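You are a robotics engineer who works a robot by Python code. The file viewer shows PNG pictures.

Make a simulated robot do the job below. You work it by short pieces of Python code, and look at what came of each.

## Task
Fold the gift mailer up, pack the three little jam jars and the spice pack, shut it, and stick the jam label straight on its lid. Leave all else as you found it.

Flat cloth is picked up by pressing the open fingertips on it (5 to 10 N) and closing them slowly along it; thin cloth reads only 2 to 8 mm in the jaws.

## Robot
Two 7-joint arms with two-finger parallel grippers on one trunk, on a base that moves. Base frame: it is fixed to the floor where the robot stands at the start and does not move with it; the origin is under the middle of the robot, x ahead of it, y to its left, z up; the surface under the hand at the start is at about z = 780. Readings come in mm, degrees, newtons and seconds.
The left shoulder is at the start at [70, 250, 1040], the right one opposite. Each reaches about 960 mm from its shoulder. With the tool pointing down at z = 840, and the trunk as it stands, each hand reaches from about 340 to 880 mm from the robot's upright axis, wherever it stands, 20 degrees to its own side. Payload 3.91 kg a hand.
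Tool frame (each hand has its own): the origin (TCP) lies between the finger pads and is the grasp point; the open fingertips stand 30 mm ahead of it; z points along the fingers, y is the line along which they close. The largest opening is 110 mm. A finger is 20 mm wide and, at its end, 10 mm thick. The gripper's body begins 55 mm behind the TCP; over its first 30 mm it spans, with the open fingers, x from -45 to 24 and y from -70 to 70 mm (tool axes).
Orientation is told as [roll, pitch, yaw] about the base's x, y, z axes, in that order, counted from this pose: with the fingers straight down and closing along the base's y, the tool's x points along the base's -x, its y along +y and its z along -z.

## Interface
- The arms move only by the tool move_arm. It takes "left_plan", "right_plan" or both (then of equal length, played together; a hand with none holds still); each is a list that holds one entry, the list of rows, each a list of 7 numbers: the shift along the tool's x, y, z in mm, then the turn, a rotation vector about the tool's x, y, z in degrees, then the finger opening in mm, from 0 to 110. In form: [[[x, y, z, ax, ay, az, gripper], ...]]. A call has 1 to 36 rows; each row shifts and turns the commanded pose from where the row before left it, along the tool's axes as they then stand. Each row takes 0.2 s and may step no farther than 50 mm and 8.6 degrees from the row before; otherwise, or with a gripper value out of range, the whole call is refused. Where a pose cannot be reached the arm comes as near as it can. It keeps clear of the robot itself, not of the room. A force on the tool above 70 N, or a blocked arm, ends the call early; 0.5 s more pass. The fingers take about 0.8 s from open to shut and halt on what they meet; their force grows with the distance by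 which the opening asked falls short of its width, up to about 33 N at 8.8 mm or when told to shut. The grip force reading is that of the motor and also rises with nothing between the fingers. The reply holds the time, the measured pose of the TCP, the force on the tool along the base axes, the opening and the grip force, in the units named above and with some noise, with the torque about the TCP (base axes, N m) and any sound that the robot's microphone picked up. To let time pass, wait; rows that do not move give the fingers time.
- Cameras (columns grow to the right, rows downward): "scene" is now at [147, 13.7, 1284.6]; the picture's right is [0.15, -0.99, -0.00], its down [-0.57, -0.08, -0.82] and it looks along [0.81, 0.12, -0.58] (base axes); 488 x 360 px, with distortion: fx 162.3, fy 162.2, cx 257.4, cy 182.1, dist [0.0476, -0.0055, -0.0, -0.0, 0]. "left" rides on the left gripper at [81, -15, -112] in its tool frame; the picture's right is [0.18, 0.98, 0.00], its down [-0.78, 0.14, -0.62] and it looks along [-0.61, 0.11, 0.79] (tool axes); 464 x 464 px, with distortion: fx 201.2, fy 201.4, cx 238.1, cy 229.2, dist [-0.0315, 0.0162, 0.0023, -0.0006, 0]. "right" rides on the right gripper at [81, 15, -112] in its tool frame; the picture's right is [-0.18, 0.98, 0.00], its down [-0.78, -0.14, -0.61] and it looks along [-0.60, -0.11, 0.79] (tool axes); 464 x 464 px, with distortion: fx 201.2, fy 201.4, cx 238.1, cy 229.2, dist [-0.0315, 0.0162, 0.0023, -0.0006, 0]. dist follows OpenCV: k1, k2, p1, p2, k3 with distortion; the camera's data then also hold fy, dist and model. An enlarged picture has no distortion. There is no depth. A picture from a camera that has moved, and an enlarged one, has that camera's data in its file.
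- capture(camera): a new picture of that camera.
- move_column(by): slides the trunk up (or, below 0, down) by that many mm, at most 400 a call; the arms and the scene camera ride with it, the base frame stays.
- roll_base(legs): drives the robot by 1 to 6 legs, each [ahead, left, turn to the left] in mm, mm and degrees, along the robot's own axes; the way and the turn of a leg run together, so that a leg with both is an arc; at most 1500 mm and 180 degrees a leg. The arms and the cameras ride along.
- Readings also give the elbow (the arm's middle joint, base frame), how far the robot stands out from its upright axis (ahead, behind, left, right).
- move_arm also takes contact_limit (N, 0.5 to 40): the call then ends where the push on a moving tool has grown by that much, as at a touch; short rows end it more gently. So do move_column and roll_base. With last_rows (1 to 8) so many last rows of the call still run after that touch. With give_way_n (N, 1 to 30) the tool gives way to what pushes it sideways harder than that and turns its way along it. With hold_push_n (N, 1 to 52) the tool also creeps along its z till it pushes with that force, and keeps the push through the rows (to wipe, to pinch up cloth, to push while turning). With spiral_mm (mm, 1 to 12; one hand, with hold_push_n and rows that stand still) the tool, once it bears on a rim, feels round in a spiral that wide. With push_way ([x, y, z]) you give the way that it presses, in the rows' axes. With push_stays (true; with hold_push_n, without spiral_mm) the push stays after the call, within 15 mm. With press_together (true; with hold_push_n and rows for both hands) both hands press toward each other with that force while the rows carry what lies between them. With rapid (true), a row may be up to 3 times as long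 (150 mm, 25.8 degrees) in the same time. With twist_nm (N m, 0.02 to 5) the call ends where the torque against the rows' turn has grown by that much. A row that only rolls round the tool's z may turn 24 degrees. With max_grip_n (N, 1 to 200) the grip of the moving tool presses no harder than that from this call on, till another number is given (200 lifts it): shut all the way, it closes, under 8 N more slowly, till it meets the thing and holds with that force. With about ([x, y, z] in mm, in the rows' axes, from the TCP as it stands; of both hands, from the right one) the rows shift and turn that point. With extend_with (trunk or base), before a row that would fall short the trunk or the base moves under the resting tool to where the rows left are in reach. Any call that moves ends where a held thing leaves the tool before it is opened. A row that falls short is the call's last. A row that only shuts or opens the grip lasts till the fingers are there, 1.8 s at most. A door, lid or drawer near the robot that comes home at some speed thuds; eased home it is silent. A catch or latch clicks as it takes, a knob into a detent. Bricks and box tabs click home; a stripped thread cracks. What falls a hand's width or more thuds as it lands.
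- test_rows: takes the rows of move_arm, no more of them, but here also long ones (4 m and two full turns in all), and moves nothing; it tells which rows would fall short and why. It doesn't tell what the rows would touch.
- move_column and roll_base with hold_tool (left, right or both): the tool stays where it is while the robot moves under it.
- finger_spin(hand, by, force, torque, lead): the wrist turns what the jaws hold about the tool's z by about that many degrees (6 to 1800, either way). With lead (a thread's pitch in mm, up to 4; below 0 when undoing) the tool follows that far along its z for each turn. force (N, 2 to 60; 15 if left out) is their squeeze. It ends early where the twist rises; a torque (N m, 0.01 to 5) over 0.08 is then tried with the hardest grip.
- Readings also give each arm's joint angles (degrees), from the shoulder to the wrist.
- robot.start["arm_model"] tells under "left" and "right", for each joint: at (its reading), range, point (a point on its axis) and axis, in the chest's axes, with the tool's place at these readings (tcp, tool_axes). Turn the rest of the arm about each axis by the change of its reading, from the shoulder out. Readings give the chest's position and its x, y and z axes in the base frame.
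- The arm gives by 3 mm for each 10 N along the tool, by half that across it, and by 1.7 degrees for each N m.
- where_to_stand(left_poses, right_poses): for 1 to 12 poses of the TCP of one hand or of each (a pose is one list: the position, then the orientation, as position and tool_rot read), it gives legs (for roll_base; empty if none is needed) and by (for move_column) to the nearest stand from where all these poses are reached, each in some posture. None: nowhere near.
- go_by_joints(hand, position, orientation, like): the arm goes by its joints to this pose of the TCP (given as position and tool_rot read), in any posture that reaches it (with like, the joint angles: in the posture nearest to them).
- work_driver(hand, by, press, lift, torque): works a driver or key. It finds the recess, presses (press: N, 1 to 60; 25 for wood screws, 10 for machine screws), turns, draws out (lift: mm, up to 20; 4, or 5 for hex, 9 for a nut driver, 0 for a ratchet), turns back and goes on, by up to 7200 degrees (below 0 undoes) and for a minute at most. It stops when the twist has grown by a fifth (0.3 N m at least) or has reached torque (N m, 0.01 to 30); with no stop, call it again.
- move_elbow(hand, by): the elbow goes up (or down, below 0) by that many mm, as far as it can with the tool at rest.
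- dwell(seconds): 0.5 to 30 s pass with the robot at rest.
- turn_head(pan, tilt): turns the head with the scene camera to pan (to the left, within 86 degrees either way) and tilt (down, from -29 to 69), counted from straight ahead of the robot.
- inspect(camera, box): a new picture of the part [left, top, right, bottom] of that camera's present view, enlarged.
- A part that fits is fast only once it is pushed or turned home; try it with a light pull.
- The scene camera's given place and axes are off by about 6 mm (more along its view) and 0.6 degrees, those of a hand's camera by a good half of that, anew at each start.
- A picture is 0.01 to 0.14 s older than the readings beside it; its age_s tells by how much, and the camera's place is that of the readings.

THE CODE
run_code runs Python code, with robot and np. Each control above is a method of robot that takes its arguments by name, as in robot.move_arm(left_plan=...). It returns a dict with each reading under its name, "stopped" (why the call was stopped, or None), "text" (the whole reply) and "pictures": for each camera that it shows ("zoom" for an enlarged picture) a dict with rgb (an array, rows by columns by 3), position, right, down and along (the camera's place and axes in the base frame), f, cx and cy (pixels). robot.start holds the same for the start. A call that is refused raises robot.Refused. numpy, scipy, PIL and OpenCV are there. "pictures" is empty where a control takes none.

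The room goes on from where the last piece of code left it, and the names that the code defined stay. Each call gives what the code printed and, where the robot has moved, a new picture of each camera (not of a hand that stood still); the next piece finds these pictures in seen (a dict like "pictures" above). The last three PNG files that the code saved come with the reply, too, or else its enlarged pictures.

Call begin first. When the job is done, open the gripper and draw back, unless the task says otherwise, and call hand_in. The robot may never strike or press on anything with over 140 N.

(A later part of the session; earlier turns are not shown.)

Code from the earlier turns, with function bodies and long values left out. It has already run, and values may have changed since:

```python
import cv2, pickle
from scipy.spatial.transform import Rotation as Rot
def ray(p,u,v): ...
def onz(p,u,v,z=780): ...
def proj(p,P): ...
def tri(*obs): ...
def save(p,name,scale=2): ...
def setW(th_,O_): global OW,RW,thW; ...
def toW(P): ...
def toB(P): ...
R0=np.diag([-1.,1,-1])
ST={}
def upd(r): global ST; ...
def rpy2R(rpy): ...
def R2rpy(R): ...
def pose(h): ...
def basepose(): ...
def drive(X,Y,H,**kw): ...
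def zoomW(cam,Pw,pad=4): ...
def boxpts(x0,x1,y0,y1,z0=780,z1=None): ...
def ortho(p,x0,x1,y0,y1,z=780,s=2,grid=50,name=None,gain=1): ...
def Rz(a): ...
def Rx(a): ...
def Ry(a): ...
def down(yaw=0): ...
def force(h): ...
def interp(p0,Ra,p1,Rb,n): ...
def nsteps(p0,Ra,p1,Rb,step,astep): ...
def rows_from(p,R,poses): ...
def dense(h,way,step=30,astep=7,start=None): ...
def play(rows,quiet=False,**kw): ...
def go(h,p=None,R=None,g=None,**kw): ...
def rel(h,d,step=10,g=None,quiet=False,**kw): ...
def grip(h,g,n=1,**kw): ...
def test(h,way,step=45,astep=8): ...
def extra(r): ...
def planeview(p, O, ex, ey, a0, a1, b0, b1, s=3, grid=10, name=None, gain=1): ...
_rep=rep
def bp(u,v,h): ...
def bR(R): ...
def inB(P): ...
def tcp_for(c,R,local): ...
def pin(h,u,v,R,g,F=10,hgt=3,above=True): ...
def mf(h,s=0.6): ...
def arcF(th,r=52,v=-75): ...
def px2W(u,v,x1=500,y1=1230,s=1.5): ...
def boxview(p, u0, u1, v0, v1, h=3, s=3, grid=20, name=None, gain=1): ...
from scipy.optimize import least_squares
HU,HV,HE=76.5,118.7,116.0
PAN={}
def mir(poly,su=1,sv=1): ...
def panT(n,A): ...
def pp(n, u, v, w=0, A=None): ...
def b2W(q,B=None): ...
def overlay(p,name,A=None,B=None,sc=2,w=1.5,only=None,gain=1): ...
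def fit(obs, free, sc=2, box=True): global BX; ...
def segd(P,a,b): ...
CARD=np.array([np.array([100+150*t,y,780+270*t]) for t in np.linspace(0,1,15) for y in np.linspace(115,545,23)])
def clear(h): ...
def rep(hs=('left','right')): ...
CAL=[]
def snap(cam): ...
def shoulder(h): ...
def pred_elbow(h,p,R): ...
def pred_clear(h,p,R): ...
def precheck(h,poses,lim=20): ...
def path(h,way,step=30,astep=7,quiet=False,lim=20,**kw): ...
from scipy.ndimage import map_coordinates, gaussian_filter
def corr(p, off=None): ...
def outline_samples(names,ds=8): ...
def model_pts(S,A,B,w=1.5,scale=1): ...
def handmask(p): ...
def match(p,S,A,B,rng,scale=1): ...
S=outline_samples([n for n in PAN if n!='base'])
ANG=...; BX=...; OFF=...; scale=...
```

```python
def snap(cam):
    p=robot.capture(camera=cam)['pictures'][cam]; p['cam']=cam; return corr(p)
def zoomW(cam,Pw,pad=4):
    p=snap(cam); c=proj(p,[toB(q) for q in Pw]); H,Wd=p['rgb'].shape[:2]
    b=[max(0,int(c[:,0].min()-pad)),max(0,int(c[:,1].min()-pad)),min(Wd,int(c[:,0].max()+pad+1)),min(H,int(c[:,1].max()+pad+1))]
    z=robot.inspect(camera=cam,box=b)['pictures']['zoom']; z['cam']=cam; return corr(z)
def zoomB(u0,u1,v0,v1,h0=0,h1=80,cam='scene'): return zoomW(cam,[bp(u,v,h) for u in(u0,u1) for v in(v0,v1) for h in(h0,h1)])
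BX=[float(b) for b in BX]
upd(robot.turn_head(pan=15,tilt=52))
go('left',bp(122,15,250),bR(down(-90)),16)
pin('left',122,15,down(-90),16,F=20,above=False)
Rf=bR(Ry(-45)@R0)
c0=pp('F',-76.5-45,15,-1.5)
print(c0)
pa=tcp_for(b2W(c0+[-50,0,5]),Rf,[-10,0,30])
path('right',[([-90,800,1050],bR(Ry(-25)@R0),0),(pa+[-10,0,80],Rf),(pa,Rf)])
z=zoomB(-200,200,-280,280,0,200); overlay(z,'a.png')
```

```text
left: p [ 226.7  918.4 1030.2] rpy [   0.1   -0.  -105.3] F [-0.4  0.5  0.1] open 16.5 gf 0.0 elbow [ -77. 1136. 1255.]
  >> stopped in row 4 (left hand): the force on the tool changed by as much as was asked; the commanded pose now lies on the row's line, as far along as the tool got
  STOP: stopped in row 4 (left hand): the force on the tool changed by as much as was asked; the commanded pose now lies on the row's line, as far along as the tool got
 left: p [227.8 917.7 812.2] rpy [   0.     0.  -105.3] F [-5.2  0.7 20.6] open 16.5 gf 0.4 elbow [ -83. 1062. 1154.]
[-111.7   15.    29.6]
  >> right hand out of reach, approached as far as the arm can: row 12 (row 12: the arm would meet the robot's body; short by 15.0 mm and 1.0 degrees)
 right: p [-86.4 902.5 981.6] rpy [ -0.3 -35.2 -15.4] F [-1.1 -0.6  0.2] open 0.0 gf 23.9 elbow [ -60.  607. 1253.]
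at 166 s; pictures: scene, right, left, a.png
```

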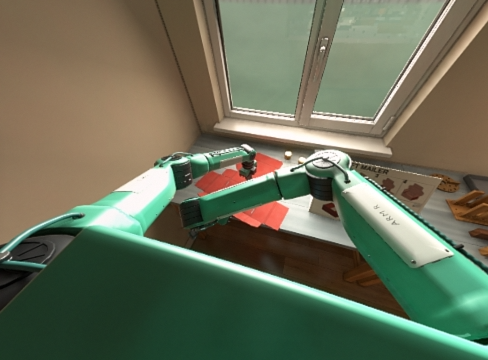

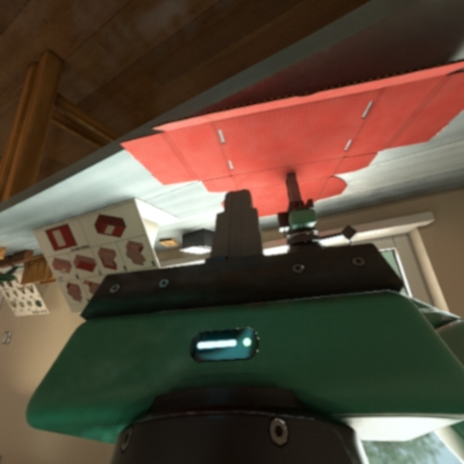

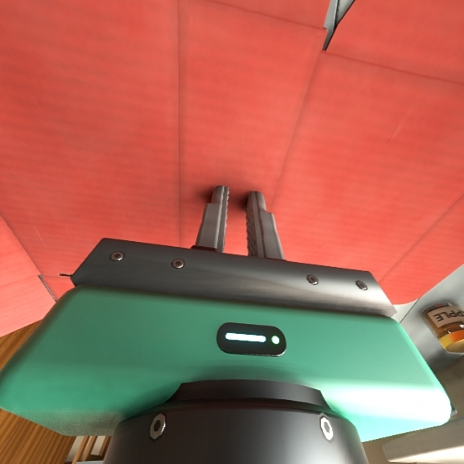

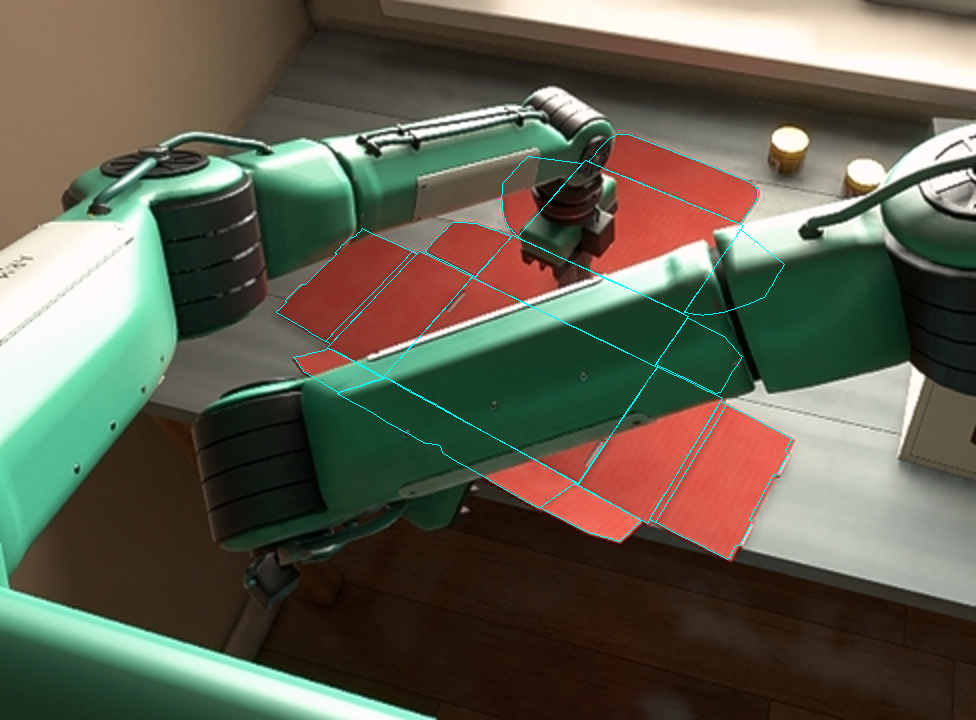

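```python
def coarse(h,ps,start=None):
    p,R=start or pose(h); k=int(np.ceil(len(ps)/36)); sel=ps[k-1::k]
    if len(ps)%k: sel=sel[:35]+[ps[-1]]
    return rows_from(p,R,sel)
def reach(h,ps,strict=True):
    r=robot.test_rows(**{h+'_plan':[coarse(h,ps)]})
    ok='every row is in reach' in r['text']
    if not ok:
        if strict: raise RuntimeError(r['text'])
        print('  test:',r['text'])
    return ok
def path(h,way,step=30,astep=7,quiet=False,lim=20,strict=True,**kw):
    p,R=pose(h); ps=dense(h,way,step,astep); precheck(h,ps,lim); reach(h,ps,strict)
    return play({h:rows_from(p,R,ps)},quiet=quiet,**kw)
def check(h,way):
    ps=dense(h,way,30,7); c=np.array([pred_clear(h,q,Q) for q,Q,_ in ps]); print(h,'card',c[:,0].min(),'wall',c[:,1].min(),'reach',c[:,2].max(), 'ok' if reach(h,ps,False) else '')
def rot_about(q,pt,axis,deg): return np.array(pt,float)+Rot.from_rotvec(np.radians(deg)*np.array(axis,float)).apply(np.array(q,float)-pt)
Rf=bR(Rz(35)@Ry(-55)@R0); LC=[-10,-10,30]
c0=pp('F',-76.5-45,0,-1.5)
pa=tcp_for(b2W(c0+[-45,-20,5]),Rf,LC)
arc=[(tcp_for(b2W(rot_about(c0,[76.5,0,1.5],[0,1,0],a)),Rf,LC),Rf) for a in range(0,66,5)]
check('right',[(pa+[-10,0,80],Rf),(pa,Rf)]+arc)
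```

```text
test: right hand would fall short: row 5, 6, 7, 8, 9 (row 5: the arm would meet the robot's body; short by 16.0 mm and 7.0 degrees; another posture of the arm reaches the last pose; with extend_with the robot looks for a place from which the rows are in reach)
right card 259 wall 430 reach 675
at 166 s; pictures: scene
```

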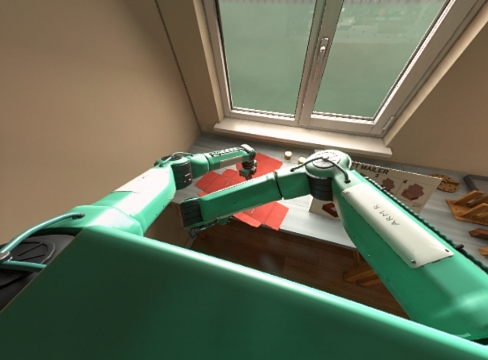

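```python
print(ST['right_joint angles'])
def tst(h,way):
    ps=dense(h,way,30,7); return robot.test_rows(**{h+'_plan':[coarse(h,ps)]})['text'][:150]
for tilt,yaw,v in [(35,0,-40),(35,15,-30),(40,20,-30),(45,15,-40),(35,30,-10),(45,0,-60)]:
    Rf=bR(Rz(yaw)@Ry(-tilt)@R0); c0=pp('F',-76.5-50,v,-1.5)
    pa=tcp_for(b2W(c0+[-45,-10,5]),Rf,LC)
    arc=[(tcp_for(b2W(rot_about(c0,[76.5,0,1.5],[0,1,0],a)),Rf,LC),Rf) for a in range(0,66,5)]
    print(tilt,yaw,v,tst('right',[(pa+[-10,0,80],Rf),(pa,Rf)]+arc))
```

```text
[76.9, -23.8, -112.7, 87.2, -127.7, 96.6, -46.7]
35 0 -40 right hand would fall short: row 1, 2, 3 (row 1: the arm would meet the robot's body; short by 24.0 mm and 0.0 degrees; the last pose is in reach with
35 15 -30 right hand would fall short: row 2, 3, 6 (row 2: the arm would meet the robot's body; short by 28.0 mm and 5.0 degrees; the last pose is in reach with
40 20 -30 right hand would fall short: row 2, 3, 4, 5, 6 (row 2: the arm would meet the robot's body; short by 19.0 mm and 5.0 degrees; the last pose is in reac
45 15 -40 right hand would fall short: row 1, 2, 3, 5, 6 (row 1: the arm would meet the robot's body; short by 9.0 mm and 2.0 degrees; another posture of the ar
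35 30 -10 right hand would fall short: row 6, 7, 8, 18, 19, 20, 21, 22, 23 (row 6: the arm would meet the robot's body; short by 27.0 mm and 0.0 degrees; the la
45 0 -60 right hand would fall short: row 1, 2, 3, 6 (row 1: the arm would meet the robot's body; short by 24.0 mm and 3.0 degrees; the last pose is in reach w
at 166 s; pictures: scene
```

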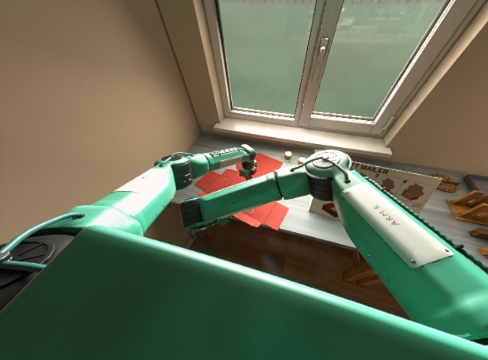

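```python
rel('left',[0,0,60],step=15,quiet=True)
go('left',bp(100,15,230),bR(down(-90)),16)
go('right',[-60,780,1030],bR(Ry(-25)@R0))
drive(-540,790,0)
upd(robot.move_column(by=-110))
upd(robot.turn_head(pan=8,tilt=45)); rep()
pin('left',122,5,down(-90),16,F=20)
for tilt,yaw,v in [(35,15,-30),(45,15,-20),(45,25,-10),(55,35,-10)]:
    Rf=bR(Rz(yaw)@Ry(-tilt)@R0); c0=pp('F',-76.5-50,v,-1.5)
    pa=tcp_for(b2W(c0+[-45,-10,5]),Rf,LC)
    arc=[(tcp_for(b2W(rot_about(c0,[76.5,0,1.5],[0,1,0],a)),Rf,LC),Rf) for a in range(0,66,5)]
    print(tilt,yaw,v,tst('right',[(pa+[-10,0,80],Rf),(pa,Rf)]+arc))
```

```text
left: p [ 207.1  925.8 1011.5] rpy [  -0.1    0.  -105.6] F [-0.4 -0.5  0.5] open 16.5 gf 0.1 elbow [ -90. 1147. 1239.]
 right: p [ -62.8  778.5 1030.2] rpy [  0.4 -24.8 -15.4] F [-1.2 -0.6  0.6] open 0.0 gf 23.7 elbow [ -11.  461. 1287.]
drive None [-537.2  784.    -0.1] [747.0, 290.0, 550.0, 310.0]
 left: p [ 148.1 1030.6  901.5] rpy [  -0.2    0.  -105.7] F [ 0.7 -0.5  1. ] open 16.5 gf 0.1 elbow [-151. 1254. 1130.]
 right: p [-121.5  884.7  920.8] rpy [ -0.  -24.8 -15.4] F [-0.3  0.9 -0.6] open 0.0 gf 24.2 elbow [ -73.  567. 1179.]
  >> stopped in row 4 (left hand): the force on the tool changed by as much as was asked; the commanded pose now lies on the row's line, as far along as the tool got
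  STOP: stopped in row 4 (left hand): the force on the tool changed by as much as was asked; the commanded pose now lies on the row's line, as far along as the tool got
 left: p [222.7 910.7 812.9] rpy [   0.2   -0.  -105.3] F [-2.2  3.4 20.5] open 16.3 gf 1.6 elbow [ -98. 1083. 1090.]
35 15 -30 right hand would fall short: row 18, 19, 20, 21 (row 18: the arm would meet the other arm; short by 18.0 mm and 0.0 degrees; the last pose is in reach
45 15 -20 right hand would fall short: row 19, 20, 21, 22 (row 19: the arm would meet the other arm; short by 11.0 mm and 0.0 degrees; the last pose is in reach
45 25 -10 right hand would fall short: row 21, 22, 23 (row 21: the arm would meet the other arm; short by 18.0 mm and 0.0 degrees; the last pose is in reach wit
55 35 -10 every row is in reach
at 182 s; pictures: scene, right, left
```

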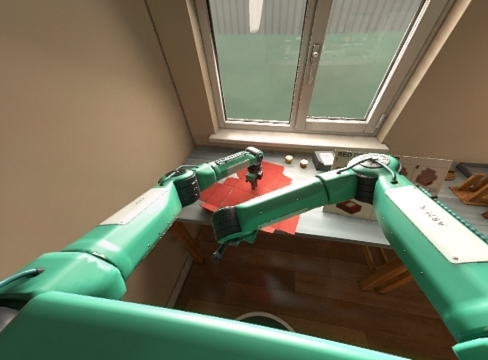

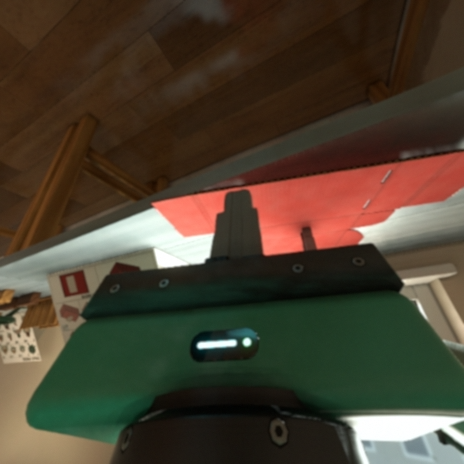

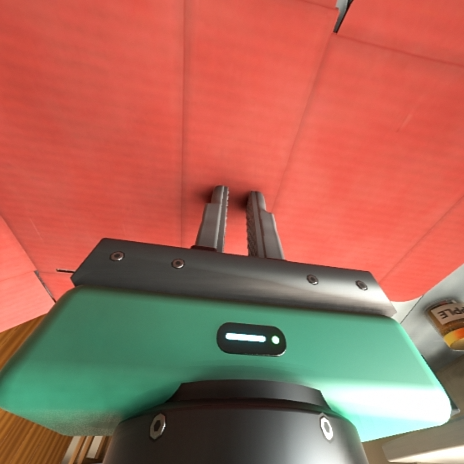

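```python
r=upd(robot.move_elbow(hand='left',by=70)); extra(r); rep(['left'])
grip('left',16,n=5,hold_push_n=20,push_stays=True)
Rf=bR(Rz(35)@Ry(-55)@R0); c0=pp('F',-76.5-50,-10,-1.5)
pa=tcp_for(b2W(c0+[-45,-10,5]),Rf,LC)
path('right',[(pa+[-10,0,80],Rf),(pa,Rf)])
arc=lambda a:(tcp_for(b2W(rot_about(c0,[76.5,0,1.5],[0,1,0],a)),Rf,LC),Rf)
path('right',[arc(0),arc(5),arc(10),arc(20)],step=7); print(mf('right'))
path('right',[arc(30),arc(40)],step=7); print(mf('right'))
z=zoomB(-200,200,-280,280,0,220); save(z,'a.png')
```

```text
left: p [222.9 910.9 812.9] rpy [   0.3    0.1 -104.9] F [-4.8  2.8 22.6] open 16.3 gf 0.8 elbow [ -75. 1065. 1164.]
 left: p [223.  910.9 812.9] rpy [   0.3    0.1 -105. ] F [-3.5  2.  21.7] open 16.3 gf 0.9 elbow [ -75. 1065. 1164.]
 right: p [-87.4 962.2 825.6] rpy [  0.1 -54.8  19.7] F [-0.1  0.7  0.5] open 0.0 gf 24.1 elbow [ -93.  651. 1160.]
 right: p [-16.4 952.9 889.7] rpy [ -0.  -55.1  19.3] F [-0.6  1.4 -1.2] open 0.0 gf 23.7 elbow [ -78.  616. 1215.]
[-1.   1.1 -1.2]
 right: p [ 19.4 944.  935.9] rpy [ -0.1 -55.1  20. ] F [-0.5  0.4 -0.8] open 0.0 gf 23.5 elbow [ -72.  587. 1257.]
[-0.7  0.1 -1. ]
at 196 s; pictures: scene, right, a.png
```

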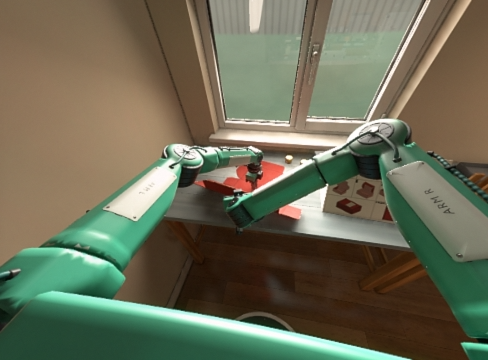

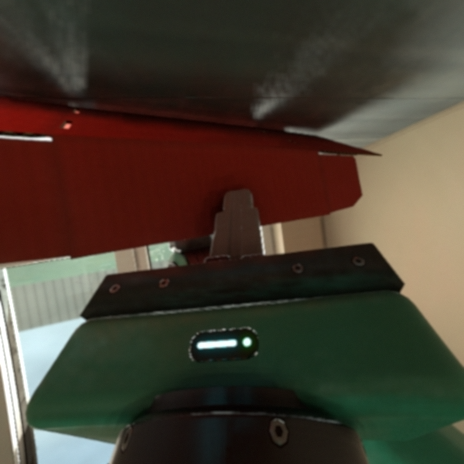

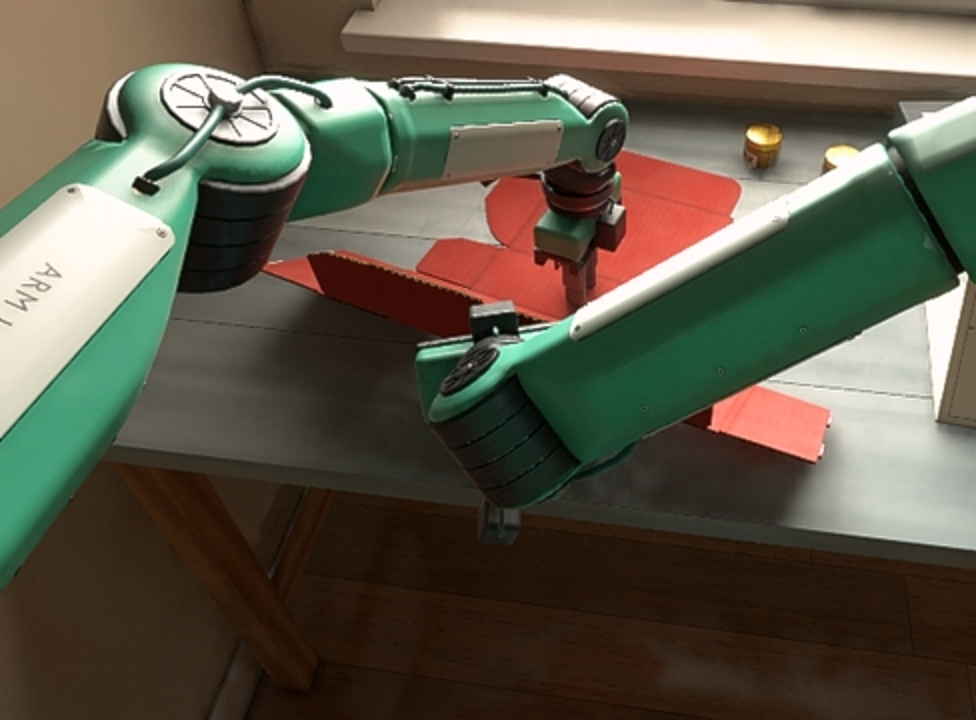

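```python
path('right',[arc(50),arc(57),arc(63)],step=6); print(mf('right'))
z=zoomB(-200,200,-280,280,0,220); save(z,'a.png')
path('right',[arc(55),arc(45),arc(35),arc(25)],step=6); print(mf('right'))
p,R=pose('right')
path('right',[(p+Rz(BX[2])@[-60,-30,-10],R),([-110,700,1000],bR(Rz(20)@Ry(-30)@R0))])
z=zoomB(-200,380,-280,280,0,160); save(z,'b.png')
```

```text
right: p [ 87.8 922.3 976.5] rpy [ -0.  -55.3  19.4] F [-1.8  0.2  0.3] open 0.0 gf 24.2 elbow [ -72.  558. 1284.]
[-1.5  0.7  0.3]
 right: p [-10.4 950.1 900.2] rpy [  0.1 -54.8  19.5] F [ 0.5  0.9 -0.3] open 0.0 gf 23.4 elbow [ -76.  609. 1224.]
[-0.   0.2  0.1]
 right: p [-106.4  699.7 1001.6] rpy [  0.5 -29.9   4.6] F [0.4 0.  0. ] open 0.0 gf 23.3 elbow [-117.  374. 1331.]
at 208 s; pictures: scene, right, a.png, b.png
```

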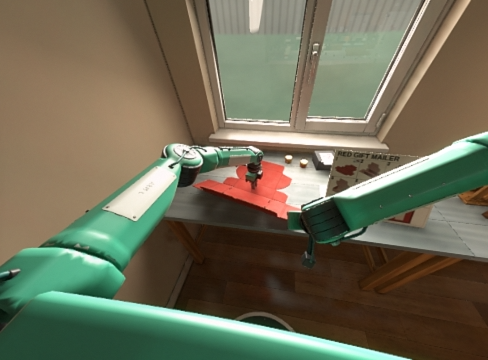

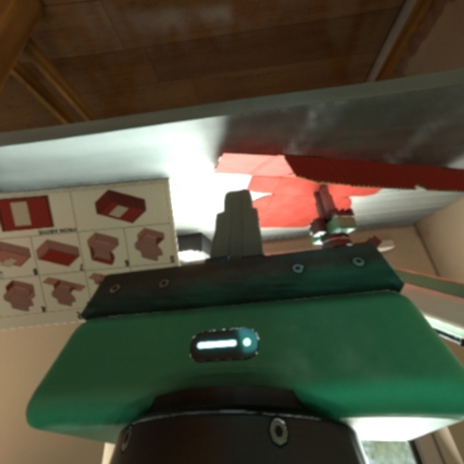

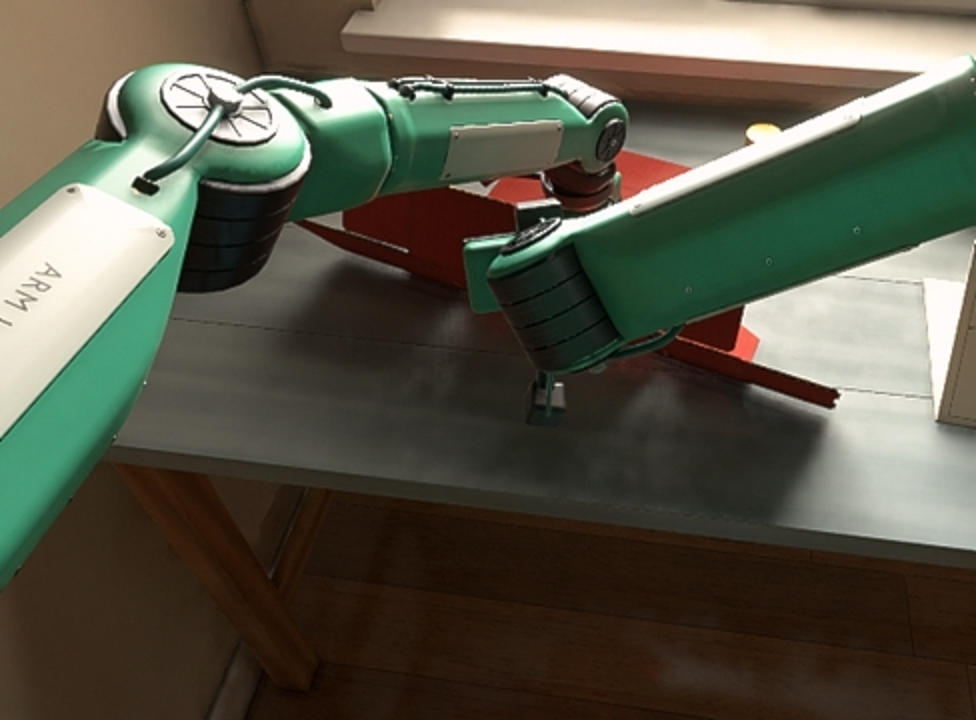

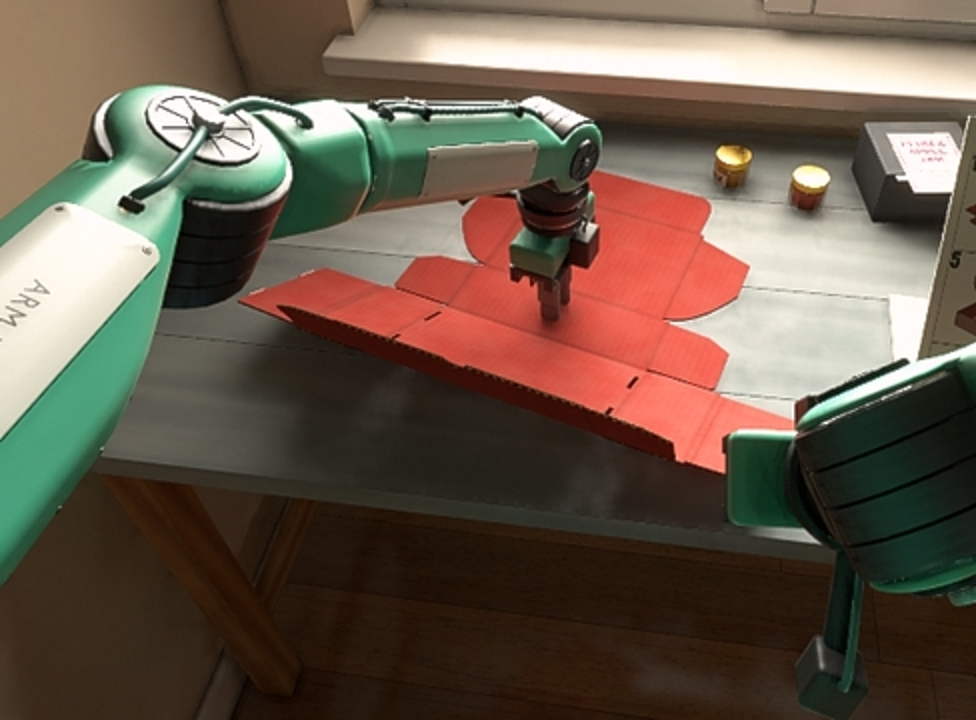

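```python
rel('left',[0,0,50],step=10,quiet=True)
go('left',bp(40,0,110),bR(down(-90)),30,quiet=True)
go('left',bp(40,0,48),bR(down(-90)),30,step=5,quiet=True)
pin('left',40,0,down(-90),30,F=25,above=False)
def efit(pics,free,box=True,rngs=(8,5,3),names=None,ds=6):
    global BX
    S=outline_samples(names or [n for n in PAN if n!='base'],ds)
    for rng in rngs:
        M=[match(p,S,ANG,BX,rng) for p in pics]
        def un(x):
            B=list(x[:3]) if box else BX; A=dict(ANG); A.update(zip(free,x[3 if box else 0:])); return B,A
        x0=np.array((list(BX) if box else [])+[ANG[k] for k in free],float)
        def res(x):
            B,A=un(x); P=model_pts(S,A,B)[0]; R=[(x-x0)*0.03]
            for p,m in zip(pics,M):
                if m: uv=proj(p,P[[a[0] for a in m]]); R.append(((uv-np.array([a[1] for a in m]))*np.array([a[2] for a in m])).sum(1))
            return np.concatenate(R)
        s=least_squares(res,x0,loss='cauchy',f_scale=0.7); B,A=un(s.x); BX=[float(b) for b in B]; ANG.update({k:float(v) for k,v in A.items()})
    print('efit n',[len(m) for m in M],'res',np.abs(s.fun).mean().round(2),'BX',np.array(BX),{k:round(ANG[k],1) for k in free})
go('right',[-100,620,1040],down(0),0)
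z=zoomB(-160,380,-280,280,0,140); ANG['B']=27
efit([z],['F','B','L'],rngs=(12,8,5,3)); overlay(z,'a.png')
```

```text
>> stopped in row 4 (left hand): the force on the tool changed by as much as was asked; the commanded pose now lies on the row's line, as far along as the tool got
  STOP: stopped in row 4 (left hand): the force on the tool changed by as much as was asked; the commanded pose now lies on the row's line, as far along as the tool got
 left: p [143.8 927.3 813.1] rpy [   0.     0.1 -105.1] F [-5.7  2.3 26.4] open 30.2 gf 0.1 elbow [ -84. 1146. 1202.]
 right: p [ -97.9  618.9 1041.2] rpy [ 0.1 -0.1  0. ] F [ 0.4 -0.3 -0.7] open 0.0 gf 23.9 elbow [-182.  280. 1356.]
efit n [263] res 0.29 BX [104.  937.6 -15.4] {'F': 40.4, 'B': 26.8, 'L': -2.9}
at 220 s; pictures: scene, right, left, a.png
```

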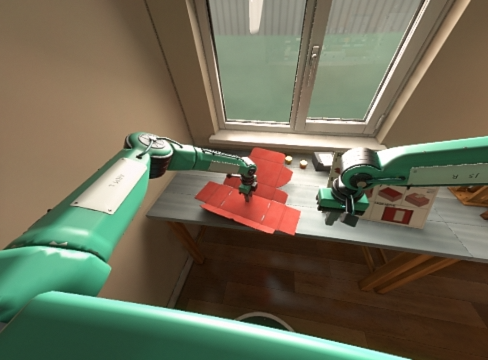

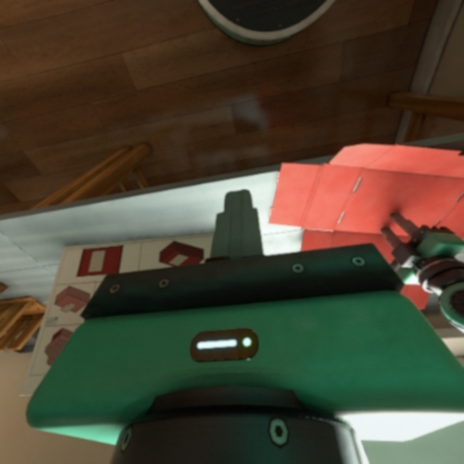

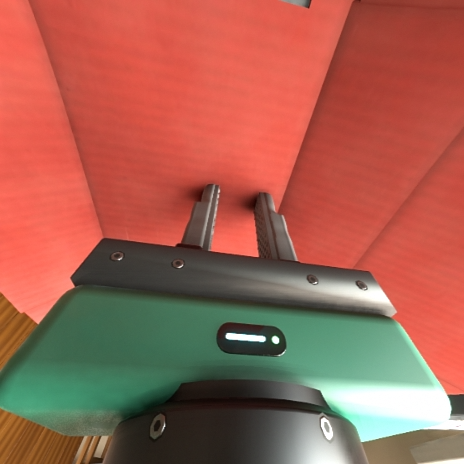

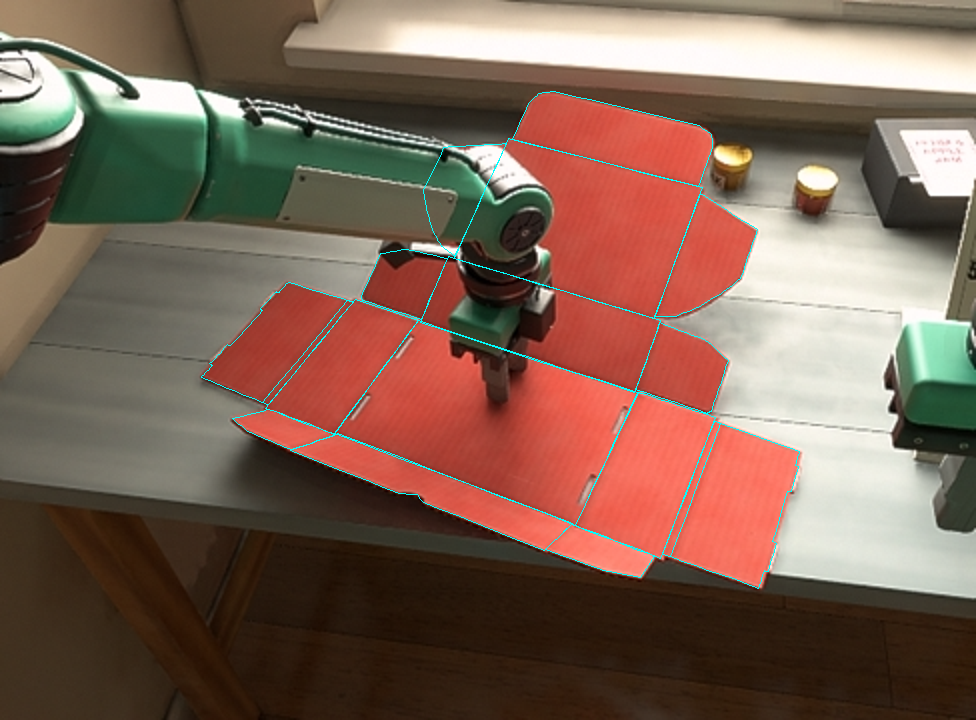

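```python
Rf=bR(Rz(30)@Ry(-55)@R0)
def armF(th,r=52,v=-15): return (tcp_for(b2W(pp('F',-76.5-r,v,-1.5,dict(ANG,F=th))),Rf,LC),Rf)
p0=armF(36)[0]; pa=p0+Rz(BX[2])@np.array([-45,-15,5])
path('right',[(pa+[-10,-80,100],Rf),(pa,Rf)])
for ths in ([36,45,55,65,75],[85,95],[105,116]):
    path('right',[armF(t) for t in ths],step=5,quiet=True); print(ths[-1],mf('right',0.8))
print('tip',inB(pose('right')[0]+pose('right')[1]@LC), inB(armF(116)[0]+Rf@LC))
path('right',[armF(t) for t in (105,95,85,75)],step=5,quiet=True)
p,R=pose('right')
path('right',[(p+Rz(BX[2])@[-50,-20,10],R),([-100,620,1040],down(0))],quiet=True)
z=zoomB(-160,380,-280,280,0,140); ANG['F']=90
efit([z],['F','B','L'],rngs=(12,8,5,3)); overlay(z,'a.png')
```

```text
right: p [-98.  959.1 824.5] rpy [ -0.1 -54.9  14.7] F [-0.   0.9  0.3] open 0.0 gf 23.4 elbow [ -97.  657. 1150.]
75 [-4.2  0.9 -1.9]
95 [-4.2 -2.3  0.5]
116 [-3.9 -2.2  1.7]
tip [-55.3 -13.8  51. ] [-55.1 -15.   48.9]
efit n [192] res 0.32 BX [104.6 937.7 -15.5] {'F': 130.8, 'B': 26.8, 'L': -2.8}
at 239 s; pictures: scene, a.png
```

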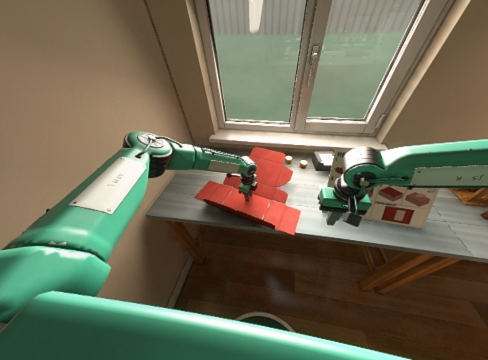

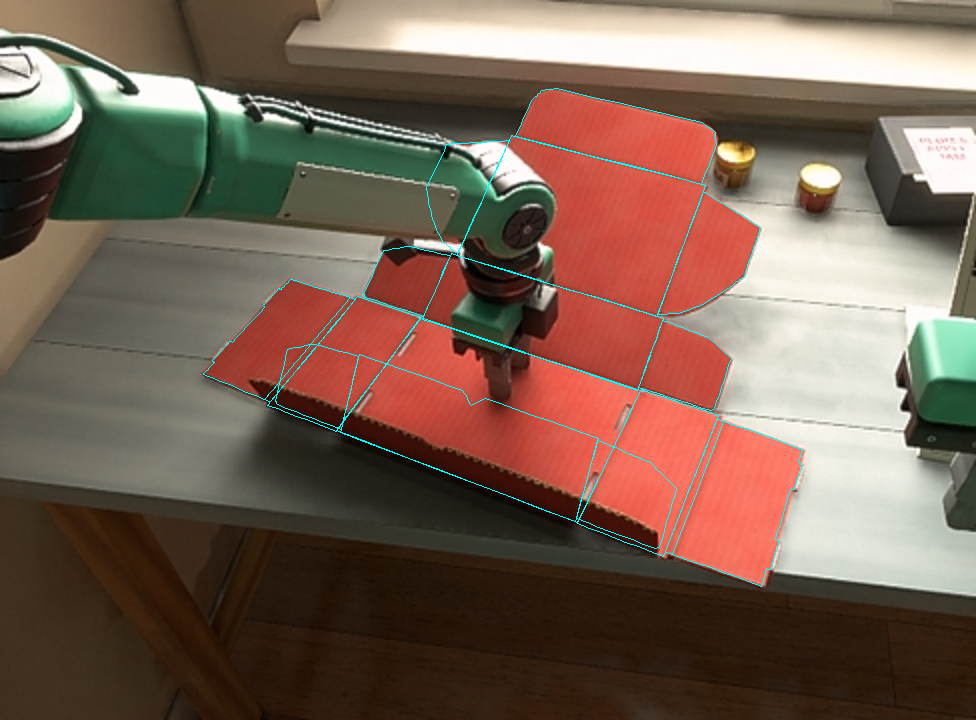

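```python
ANG['F']=80
fit([(z,'EFL',-133,189,0,250,381),(z,'EFR',-133,-189,0,658,532),(z,'F',-151,11,0,421,440),(z,'F',-151,-11,0,443,448)],['F'],box=False)
z2=zoomB(-120,0,-200,200,0,80); overlay(z2,'a.png',w=0,only=['F','EFL','EFR'])
```

```text
BX [104.6 937.7 -15.5] {'F': 75.1} res [-1. -0. -2.  2. -0. -1.  2. -0.]
at 239 s; pictures: a.png
```

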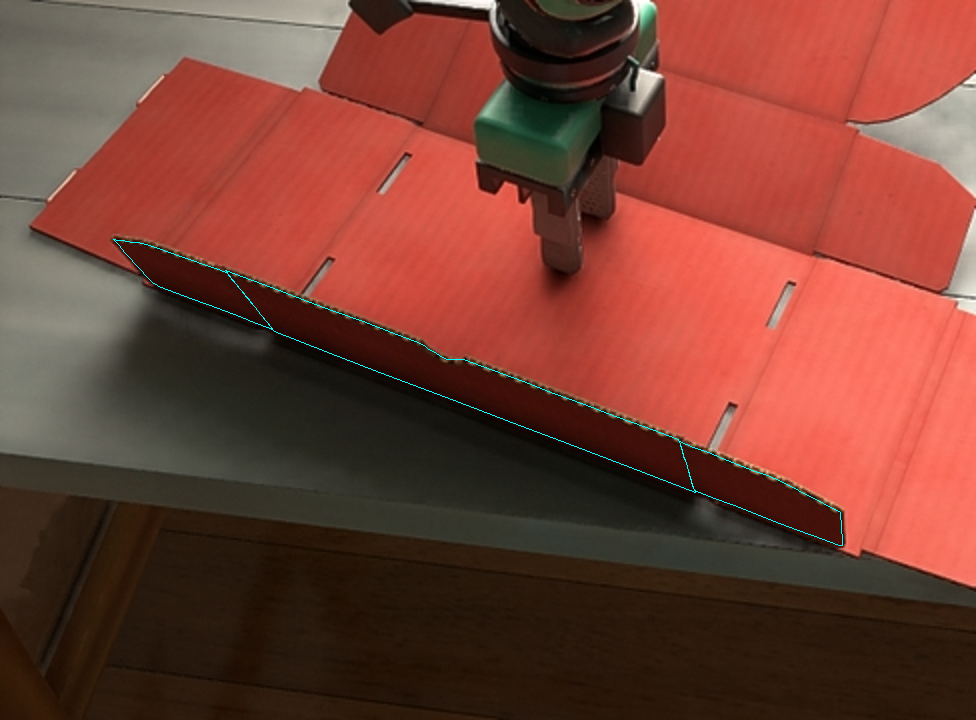

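```python
TIP=np.array([[x,y,30.] for x in(-9,9) for y in(-9,9)])
def touch(n,u,v,A,R,tip=TIP,side=-1):
    # TCP (W) so that the fingertip touches the outer (side=-1) face of panel n near (u,v)
    c=b2W(pp(n,u,v,1.5*side,A)); nin=Rz(BX[2])@panT(n,A)[0][:,2]*(-side)
    T=tip@R.T; d=T@nin; wgt=np.exp((d-d.max())/2.5); m=(T*wgt[:,None]).sum(0)/wgt.sum()
    m=m+nin*(d.max()-m@nin); return c-m
def armF(th,r=52,v=-15): return (touch('F',-76.5-r,v,dict(ANG,F=th),Rf),Rf)
p0=armF(70)[0]; pa=p0+Rz(BX[2])@np.array([-45,-15,5])
path('right',[(pa+[-10,-80,100],Rf),(pa,Rf)],quiet=True)
for ths in ([70,80,90],[100],[110],[120],[128,136]):
    path('right',[armF(t) for t in ths],step=5,quiet=True); print(ths[-1],mf('right',0.8))
print('tip err',inB(pose('right')[0])-inB(armF(136)[0]))
path('right',[armF(t) for t in (125,115,105,95,85)],step=5,quiet=True)
p,R=pose('right')
path('right',[(p+Rz(BX[2])@[-50,-20,10],R),([-100,620,1040],down(0))],quiet=True)
ANG['F']=92
z2=zoomB(-120,0,-200,200,0,80); overlay(z2,'a.png',w=0,only=['F','EFL','EFR'])
```

```text
90 [-1.   0.6 -0.9]
100 [-2.7  0.1 -2.1]
110 [-3.8 -0.4 -1.5]
120 [-3.9 -1.7 -0.2]
136 [-7.1 -1.7  0.6]
tip err [-1.7  0.8  0.8]
at 261 s; pictures: scene, right, a.png
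```

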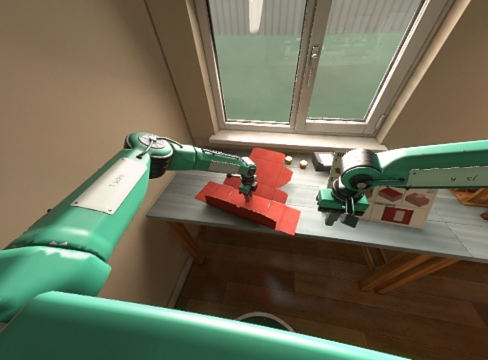

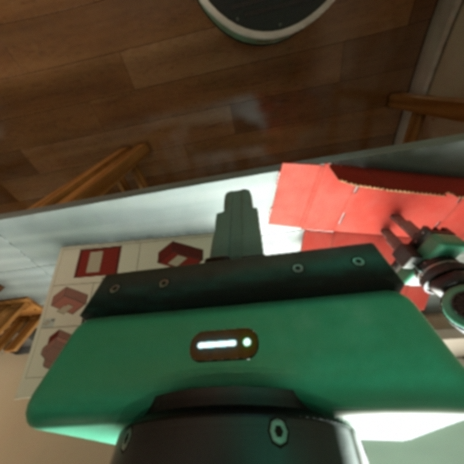

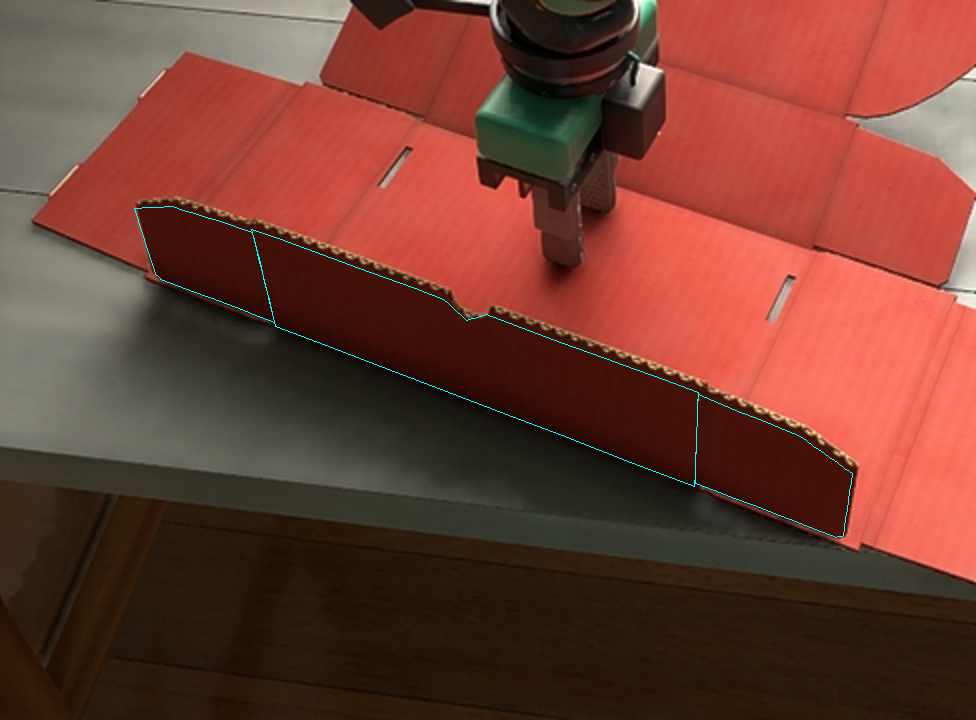

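```python
rel('left',[0,0,110],step=15,quiet=True)
z=zoomB(-160,380,-280,280,0,140); ANG['F']=93.5
NOF=[n for n in PAN if n not in('base','F','EFL','EFR')]
efit([z],['B','L'],names=NOF)
go('left',bp(-74,-50,140),bR(down(-90)),40,quiet=True)
go('left',bp(-74,-50,58),bR(down(-90)),40,step=12)
grip('left',0,n=1); grip('left',0,n=2)
def drag(h,B1,step=10,astep=2,n=6):
    global BX
    p,R=pose(h); q=inB(p); Rl=Rz(BX[2]).T@R; way=[]
    for t in np.linspace(0,1,n+1)[1:]:
        B=list(np.array(BX)*(1-t)+np.array(B1)*t); way.append((b2W(q,B),Rz(B[2])@Rl))
    r=path(h,way,step=step,astep=astep)
    if not r['stopped']: BX=[float(b) for b in B1]
drag('left',[62,985,0])
grip('left',30); rel('left',[0,0,70],step=15)
z=zoomB(-160,380,-280,280,0,140); efit([z],['B','L'],names=NOF); overlay(z,'a.png',w=0)
```

```text
efit n [68] res 0.45 BX [108.9 936.3 -15.7] {'B': -2.3, 'L': 42.9}
 left: p [ 25.8 907.2 839.4] rpy [  -0.3    0.  -105.7] F [-0.1 -0.1  0. ] open 40.0 gf 0.0 elbow [ -95. 1190. 1238.]
 left: p [ 25.5 906.9 839.6] rpy [  -0.2   -0.4 -105.6] F [-0.1  0.1  0.2] open 0.2 gf 25.6 elbow [ -98. 1188. 1241.]
 left: p [ 25.4 906.8 839.6] rpy [  -0.2   -0.4 -105.7] F [ 0.4 -0.5  0.6] open 0.2 gf 25.4 elbow [ -98. 1188. 1241.]
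 left: p [-11.9 932.2 837.5] rpy [ -0.1  -0.3 -90.1] F [-0.5 -0.   0.3] open 0.2 gf 26.2 elbow [-116. 1229. 1233.]
 left: p [-12.  932.7 837.6] rpy [ -0.1  -0.3 -90.1] F [-0.2 -0.5  0. ] open 30.1 gf 0.0 elbow [-118. 1228. 1230.]
 left: p [-11.1 931.7 908.6] rpy [ -0.1  -0.3 -90.1] F [-0.1 -1.1  0.3] open 30.1 gf 0.0 elbow [-126. 1244. 1274.]
efit n [2] res 0.01 BX [ 56.4 750.6  -3.5] {'B': 1.9, 'L': -30.3}
at 273 s; pictures: scene, left, a.png
```

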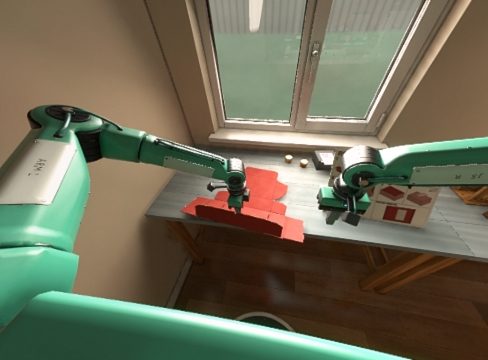

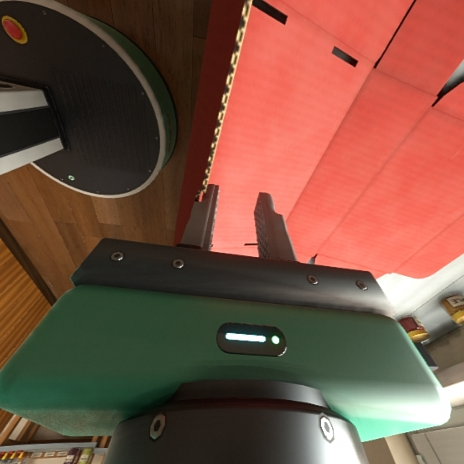

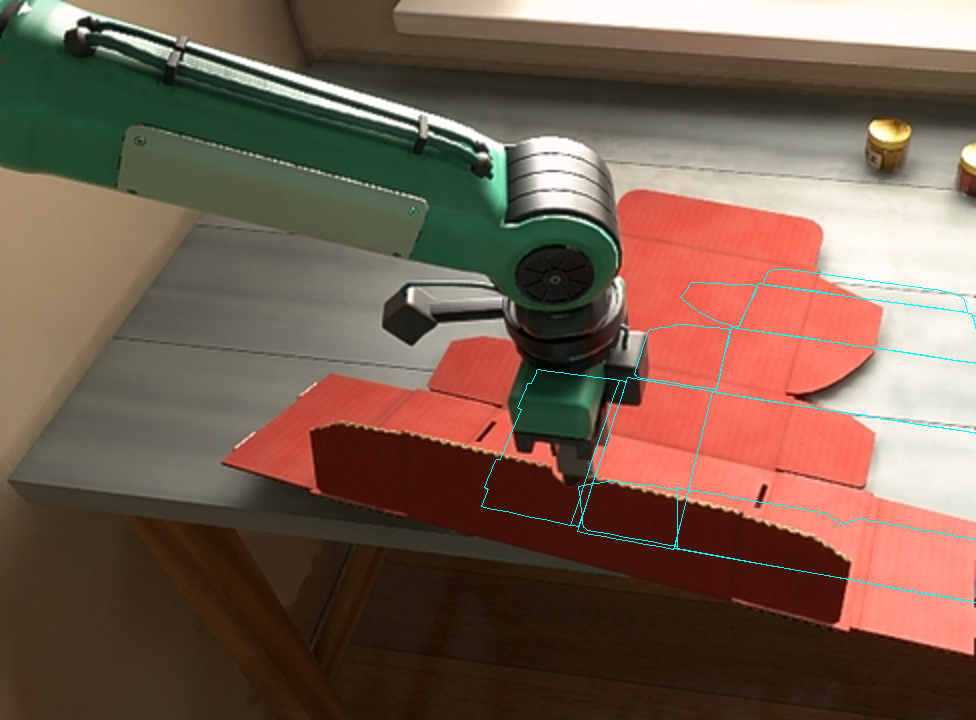

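```python
rel('left',[0,0,70],step=15,quiet=True)
go('left',[60,1050,1090],down(-90))
ANG['tilt']=25; ANG['B']=25; ANG['L']=0; ANG['F']=90
def panT(n,A):
    par,pt,ax,_=PAN[n]
    if par is None:
        R=Ry(A.get('tilt',0)); q=np.array([HU,0,0.]); return R,q-R@q
    Rp,tp=panT(par,A); R=Rot.from_rotvec(np.radians(A[n])*np.array([*ax,0.])).as_matrix(); q=np.array([*pt,0.])
    return Rp@R, Rp@(q-R@q)+tp
BX=[62,985,0]
z=zoomB(-120,380,-300,300,0,140); overlay(z,'a.png',w=0)
```

```text
left: p [  61.3 1048.3 1089.5] rpy [  0.2   0.  -89.6] F [-1.   0.7 -0.3] open 30.1 gf 0.0 elbow [-199. 1311. 1335.]
  !!! clearance card/wall left (487, 31)
at 276 s; pictures: scene, left, a.png
```

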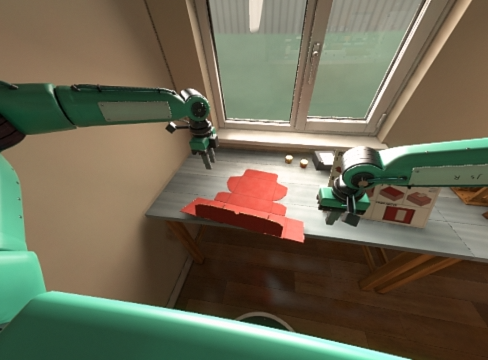

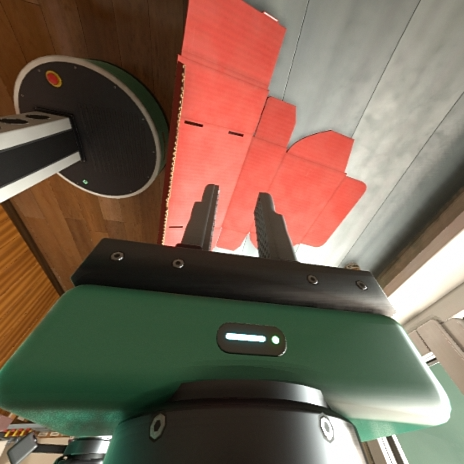

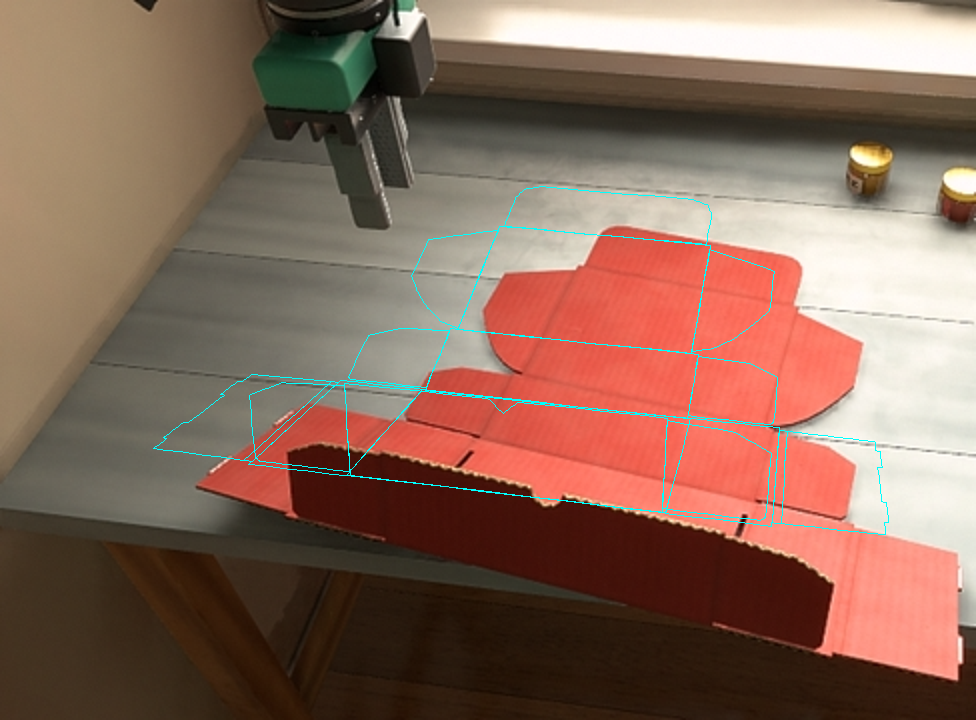

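```python
obs=[(z,'IL',-71,273.7,1.5,196,487),(z,'IR',-71,-273.7,1.5,958,679),(z,'IR',71,-273.7,1.5,957,553),(z,'DR',271,-175.5,1.5,863,343),(z,'DL',271,175.5,1.5,504,274),(z,'L',301,109.3,1.5,581,266),(z,'L',301,-109.3,1.5,798,308),(z,'B',76.5,116,1.5,479,437),(z,'EBL',79.5,186,1.5,407,419),(z,'EBR',79.5,-186,1.5,845,518),(z,'EFL',-133,189,0,289,452),(z,'EFR',-133,-189,0,833,583),(z,'F',-151,11,0,532,489),(z,'F',-151,-11,0,564,497)]
fit(obs,['tilt','B','L','F']); overlay(z,'a.png',w=0)
```

```text
BX [  0.2 931.4  -7.5] {'tilt': 23.5, 'B': 25.1, 'L': -2.6, 'F': 85.4} res [ 2. -1. -2. -1. -1. -1.  0.  0.  1. -0. -2.  0. -0. -0.  3.  3. -0.  1. -3.  1.  1.  1.  2.  1. -0. -0. -0. -1.]
at 276 s; pictures: a.png
```

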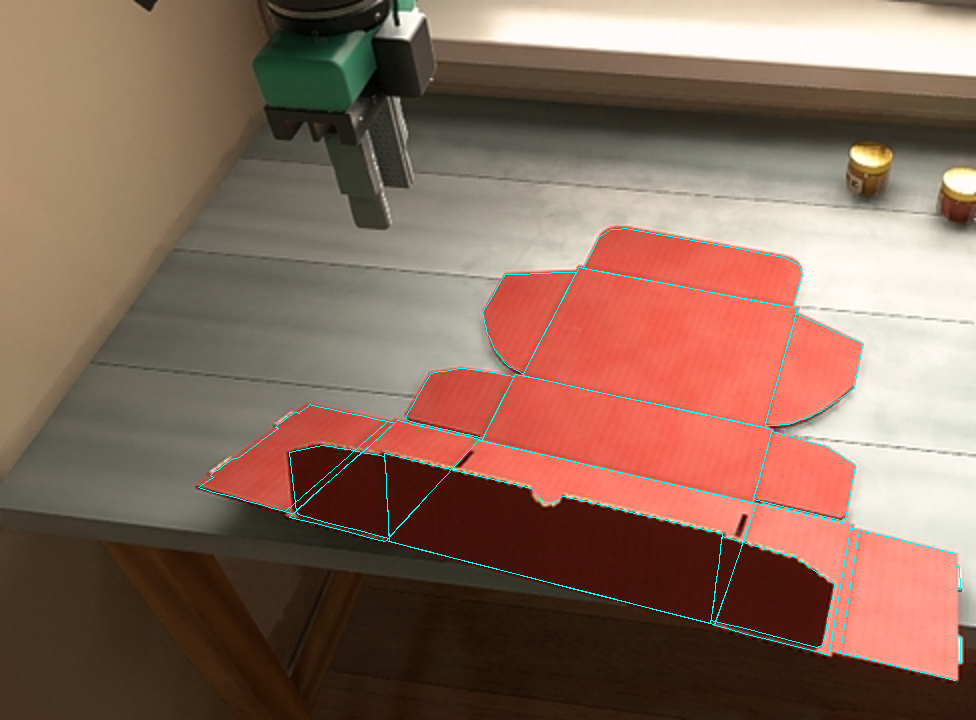

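```python
def pinchpose(n,u,v,d,sgn,A=None,B=None):
    # TCP at flat point (u,v) of panel n, fingers along flat direction d, tool y = sgn * inner normal
    A=A or ANG; B=B if B is not None else BX
    Rp=Rz(B[2])@panT(n,A)[0]; z=Rp@np.array([d[0],d[1],0.]); z/=np.linalg.norm(z); y=sgn*Rp[:,2]
    return b2W(pp(n,u,v,0,A),B),np.stack([np.cross(y,z),y,z],1)
P,R=pinchpose('F',-76.5-58,-45,(1,0),1); print(P,R2rpy(R))
path('left',[(P-R[:,2]*120,R,50),(P-R[:,2]*55,R)])
pl=snap('left'); overlay(pl,'a.png',w=0)
```

```text
[-50.4 892.7 897.4] [-18.9   0.  -97.5]
 left: p [-35.2 890.4 949. ] rpy [-18.9   0.4 -97.5] F [-0.4  0.5  0.2] open 49.9 gf 0.0 elbow [-106. 1197. 1277.]
at 278 s; pictures: scene, left, a.png
```

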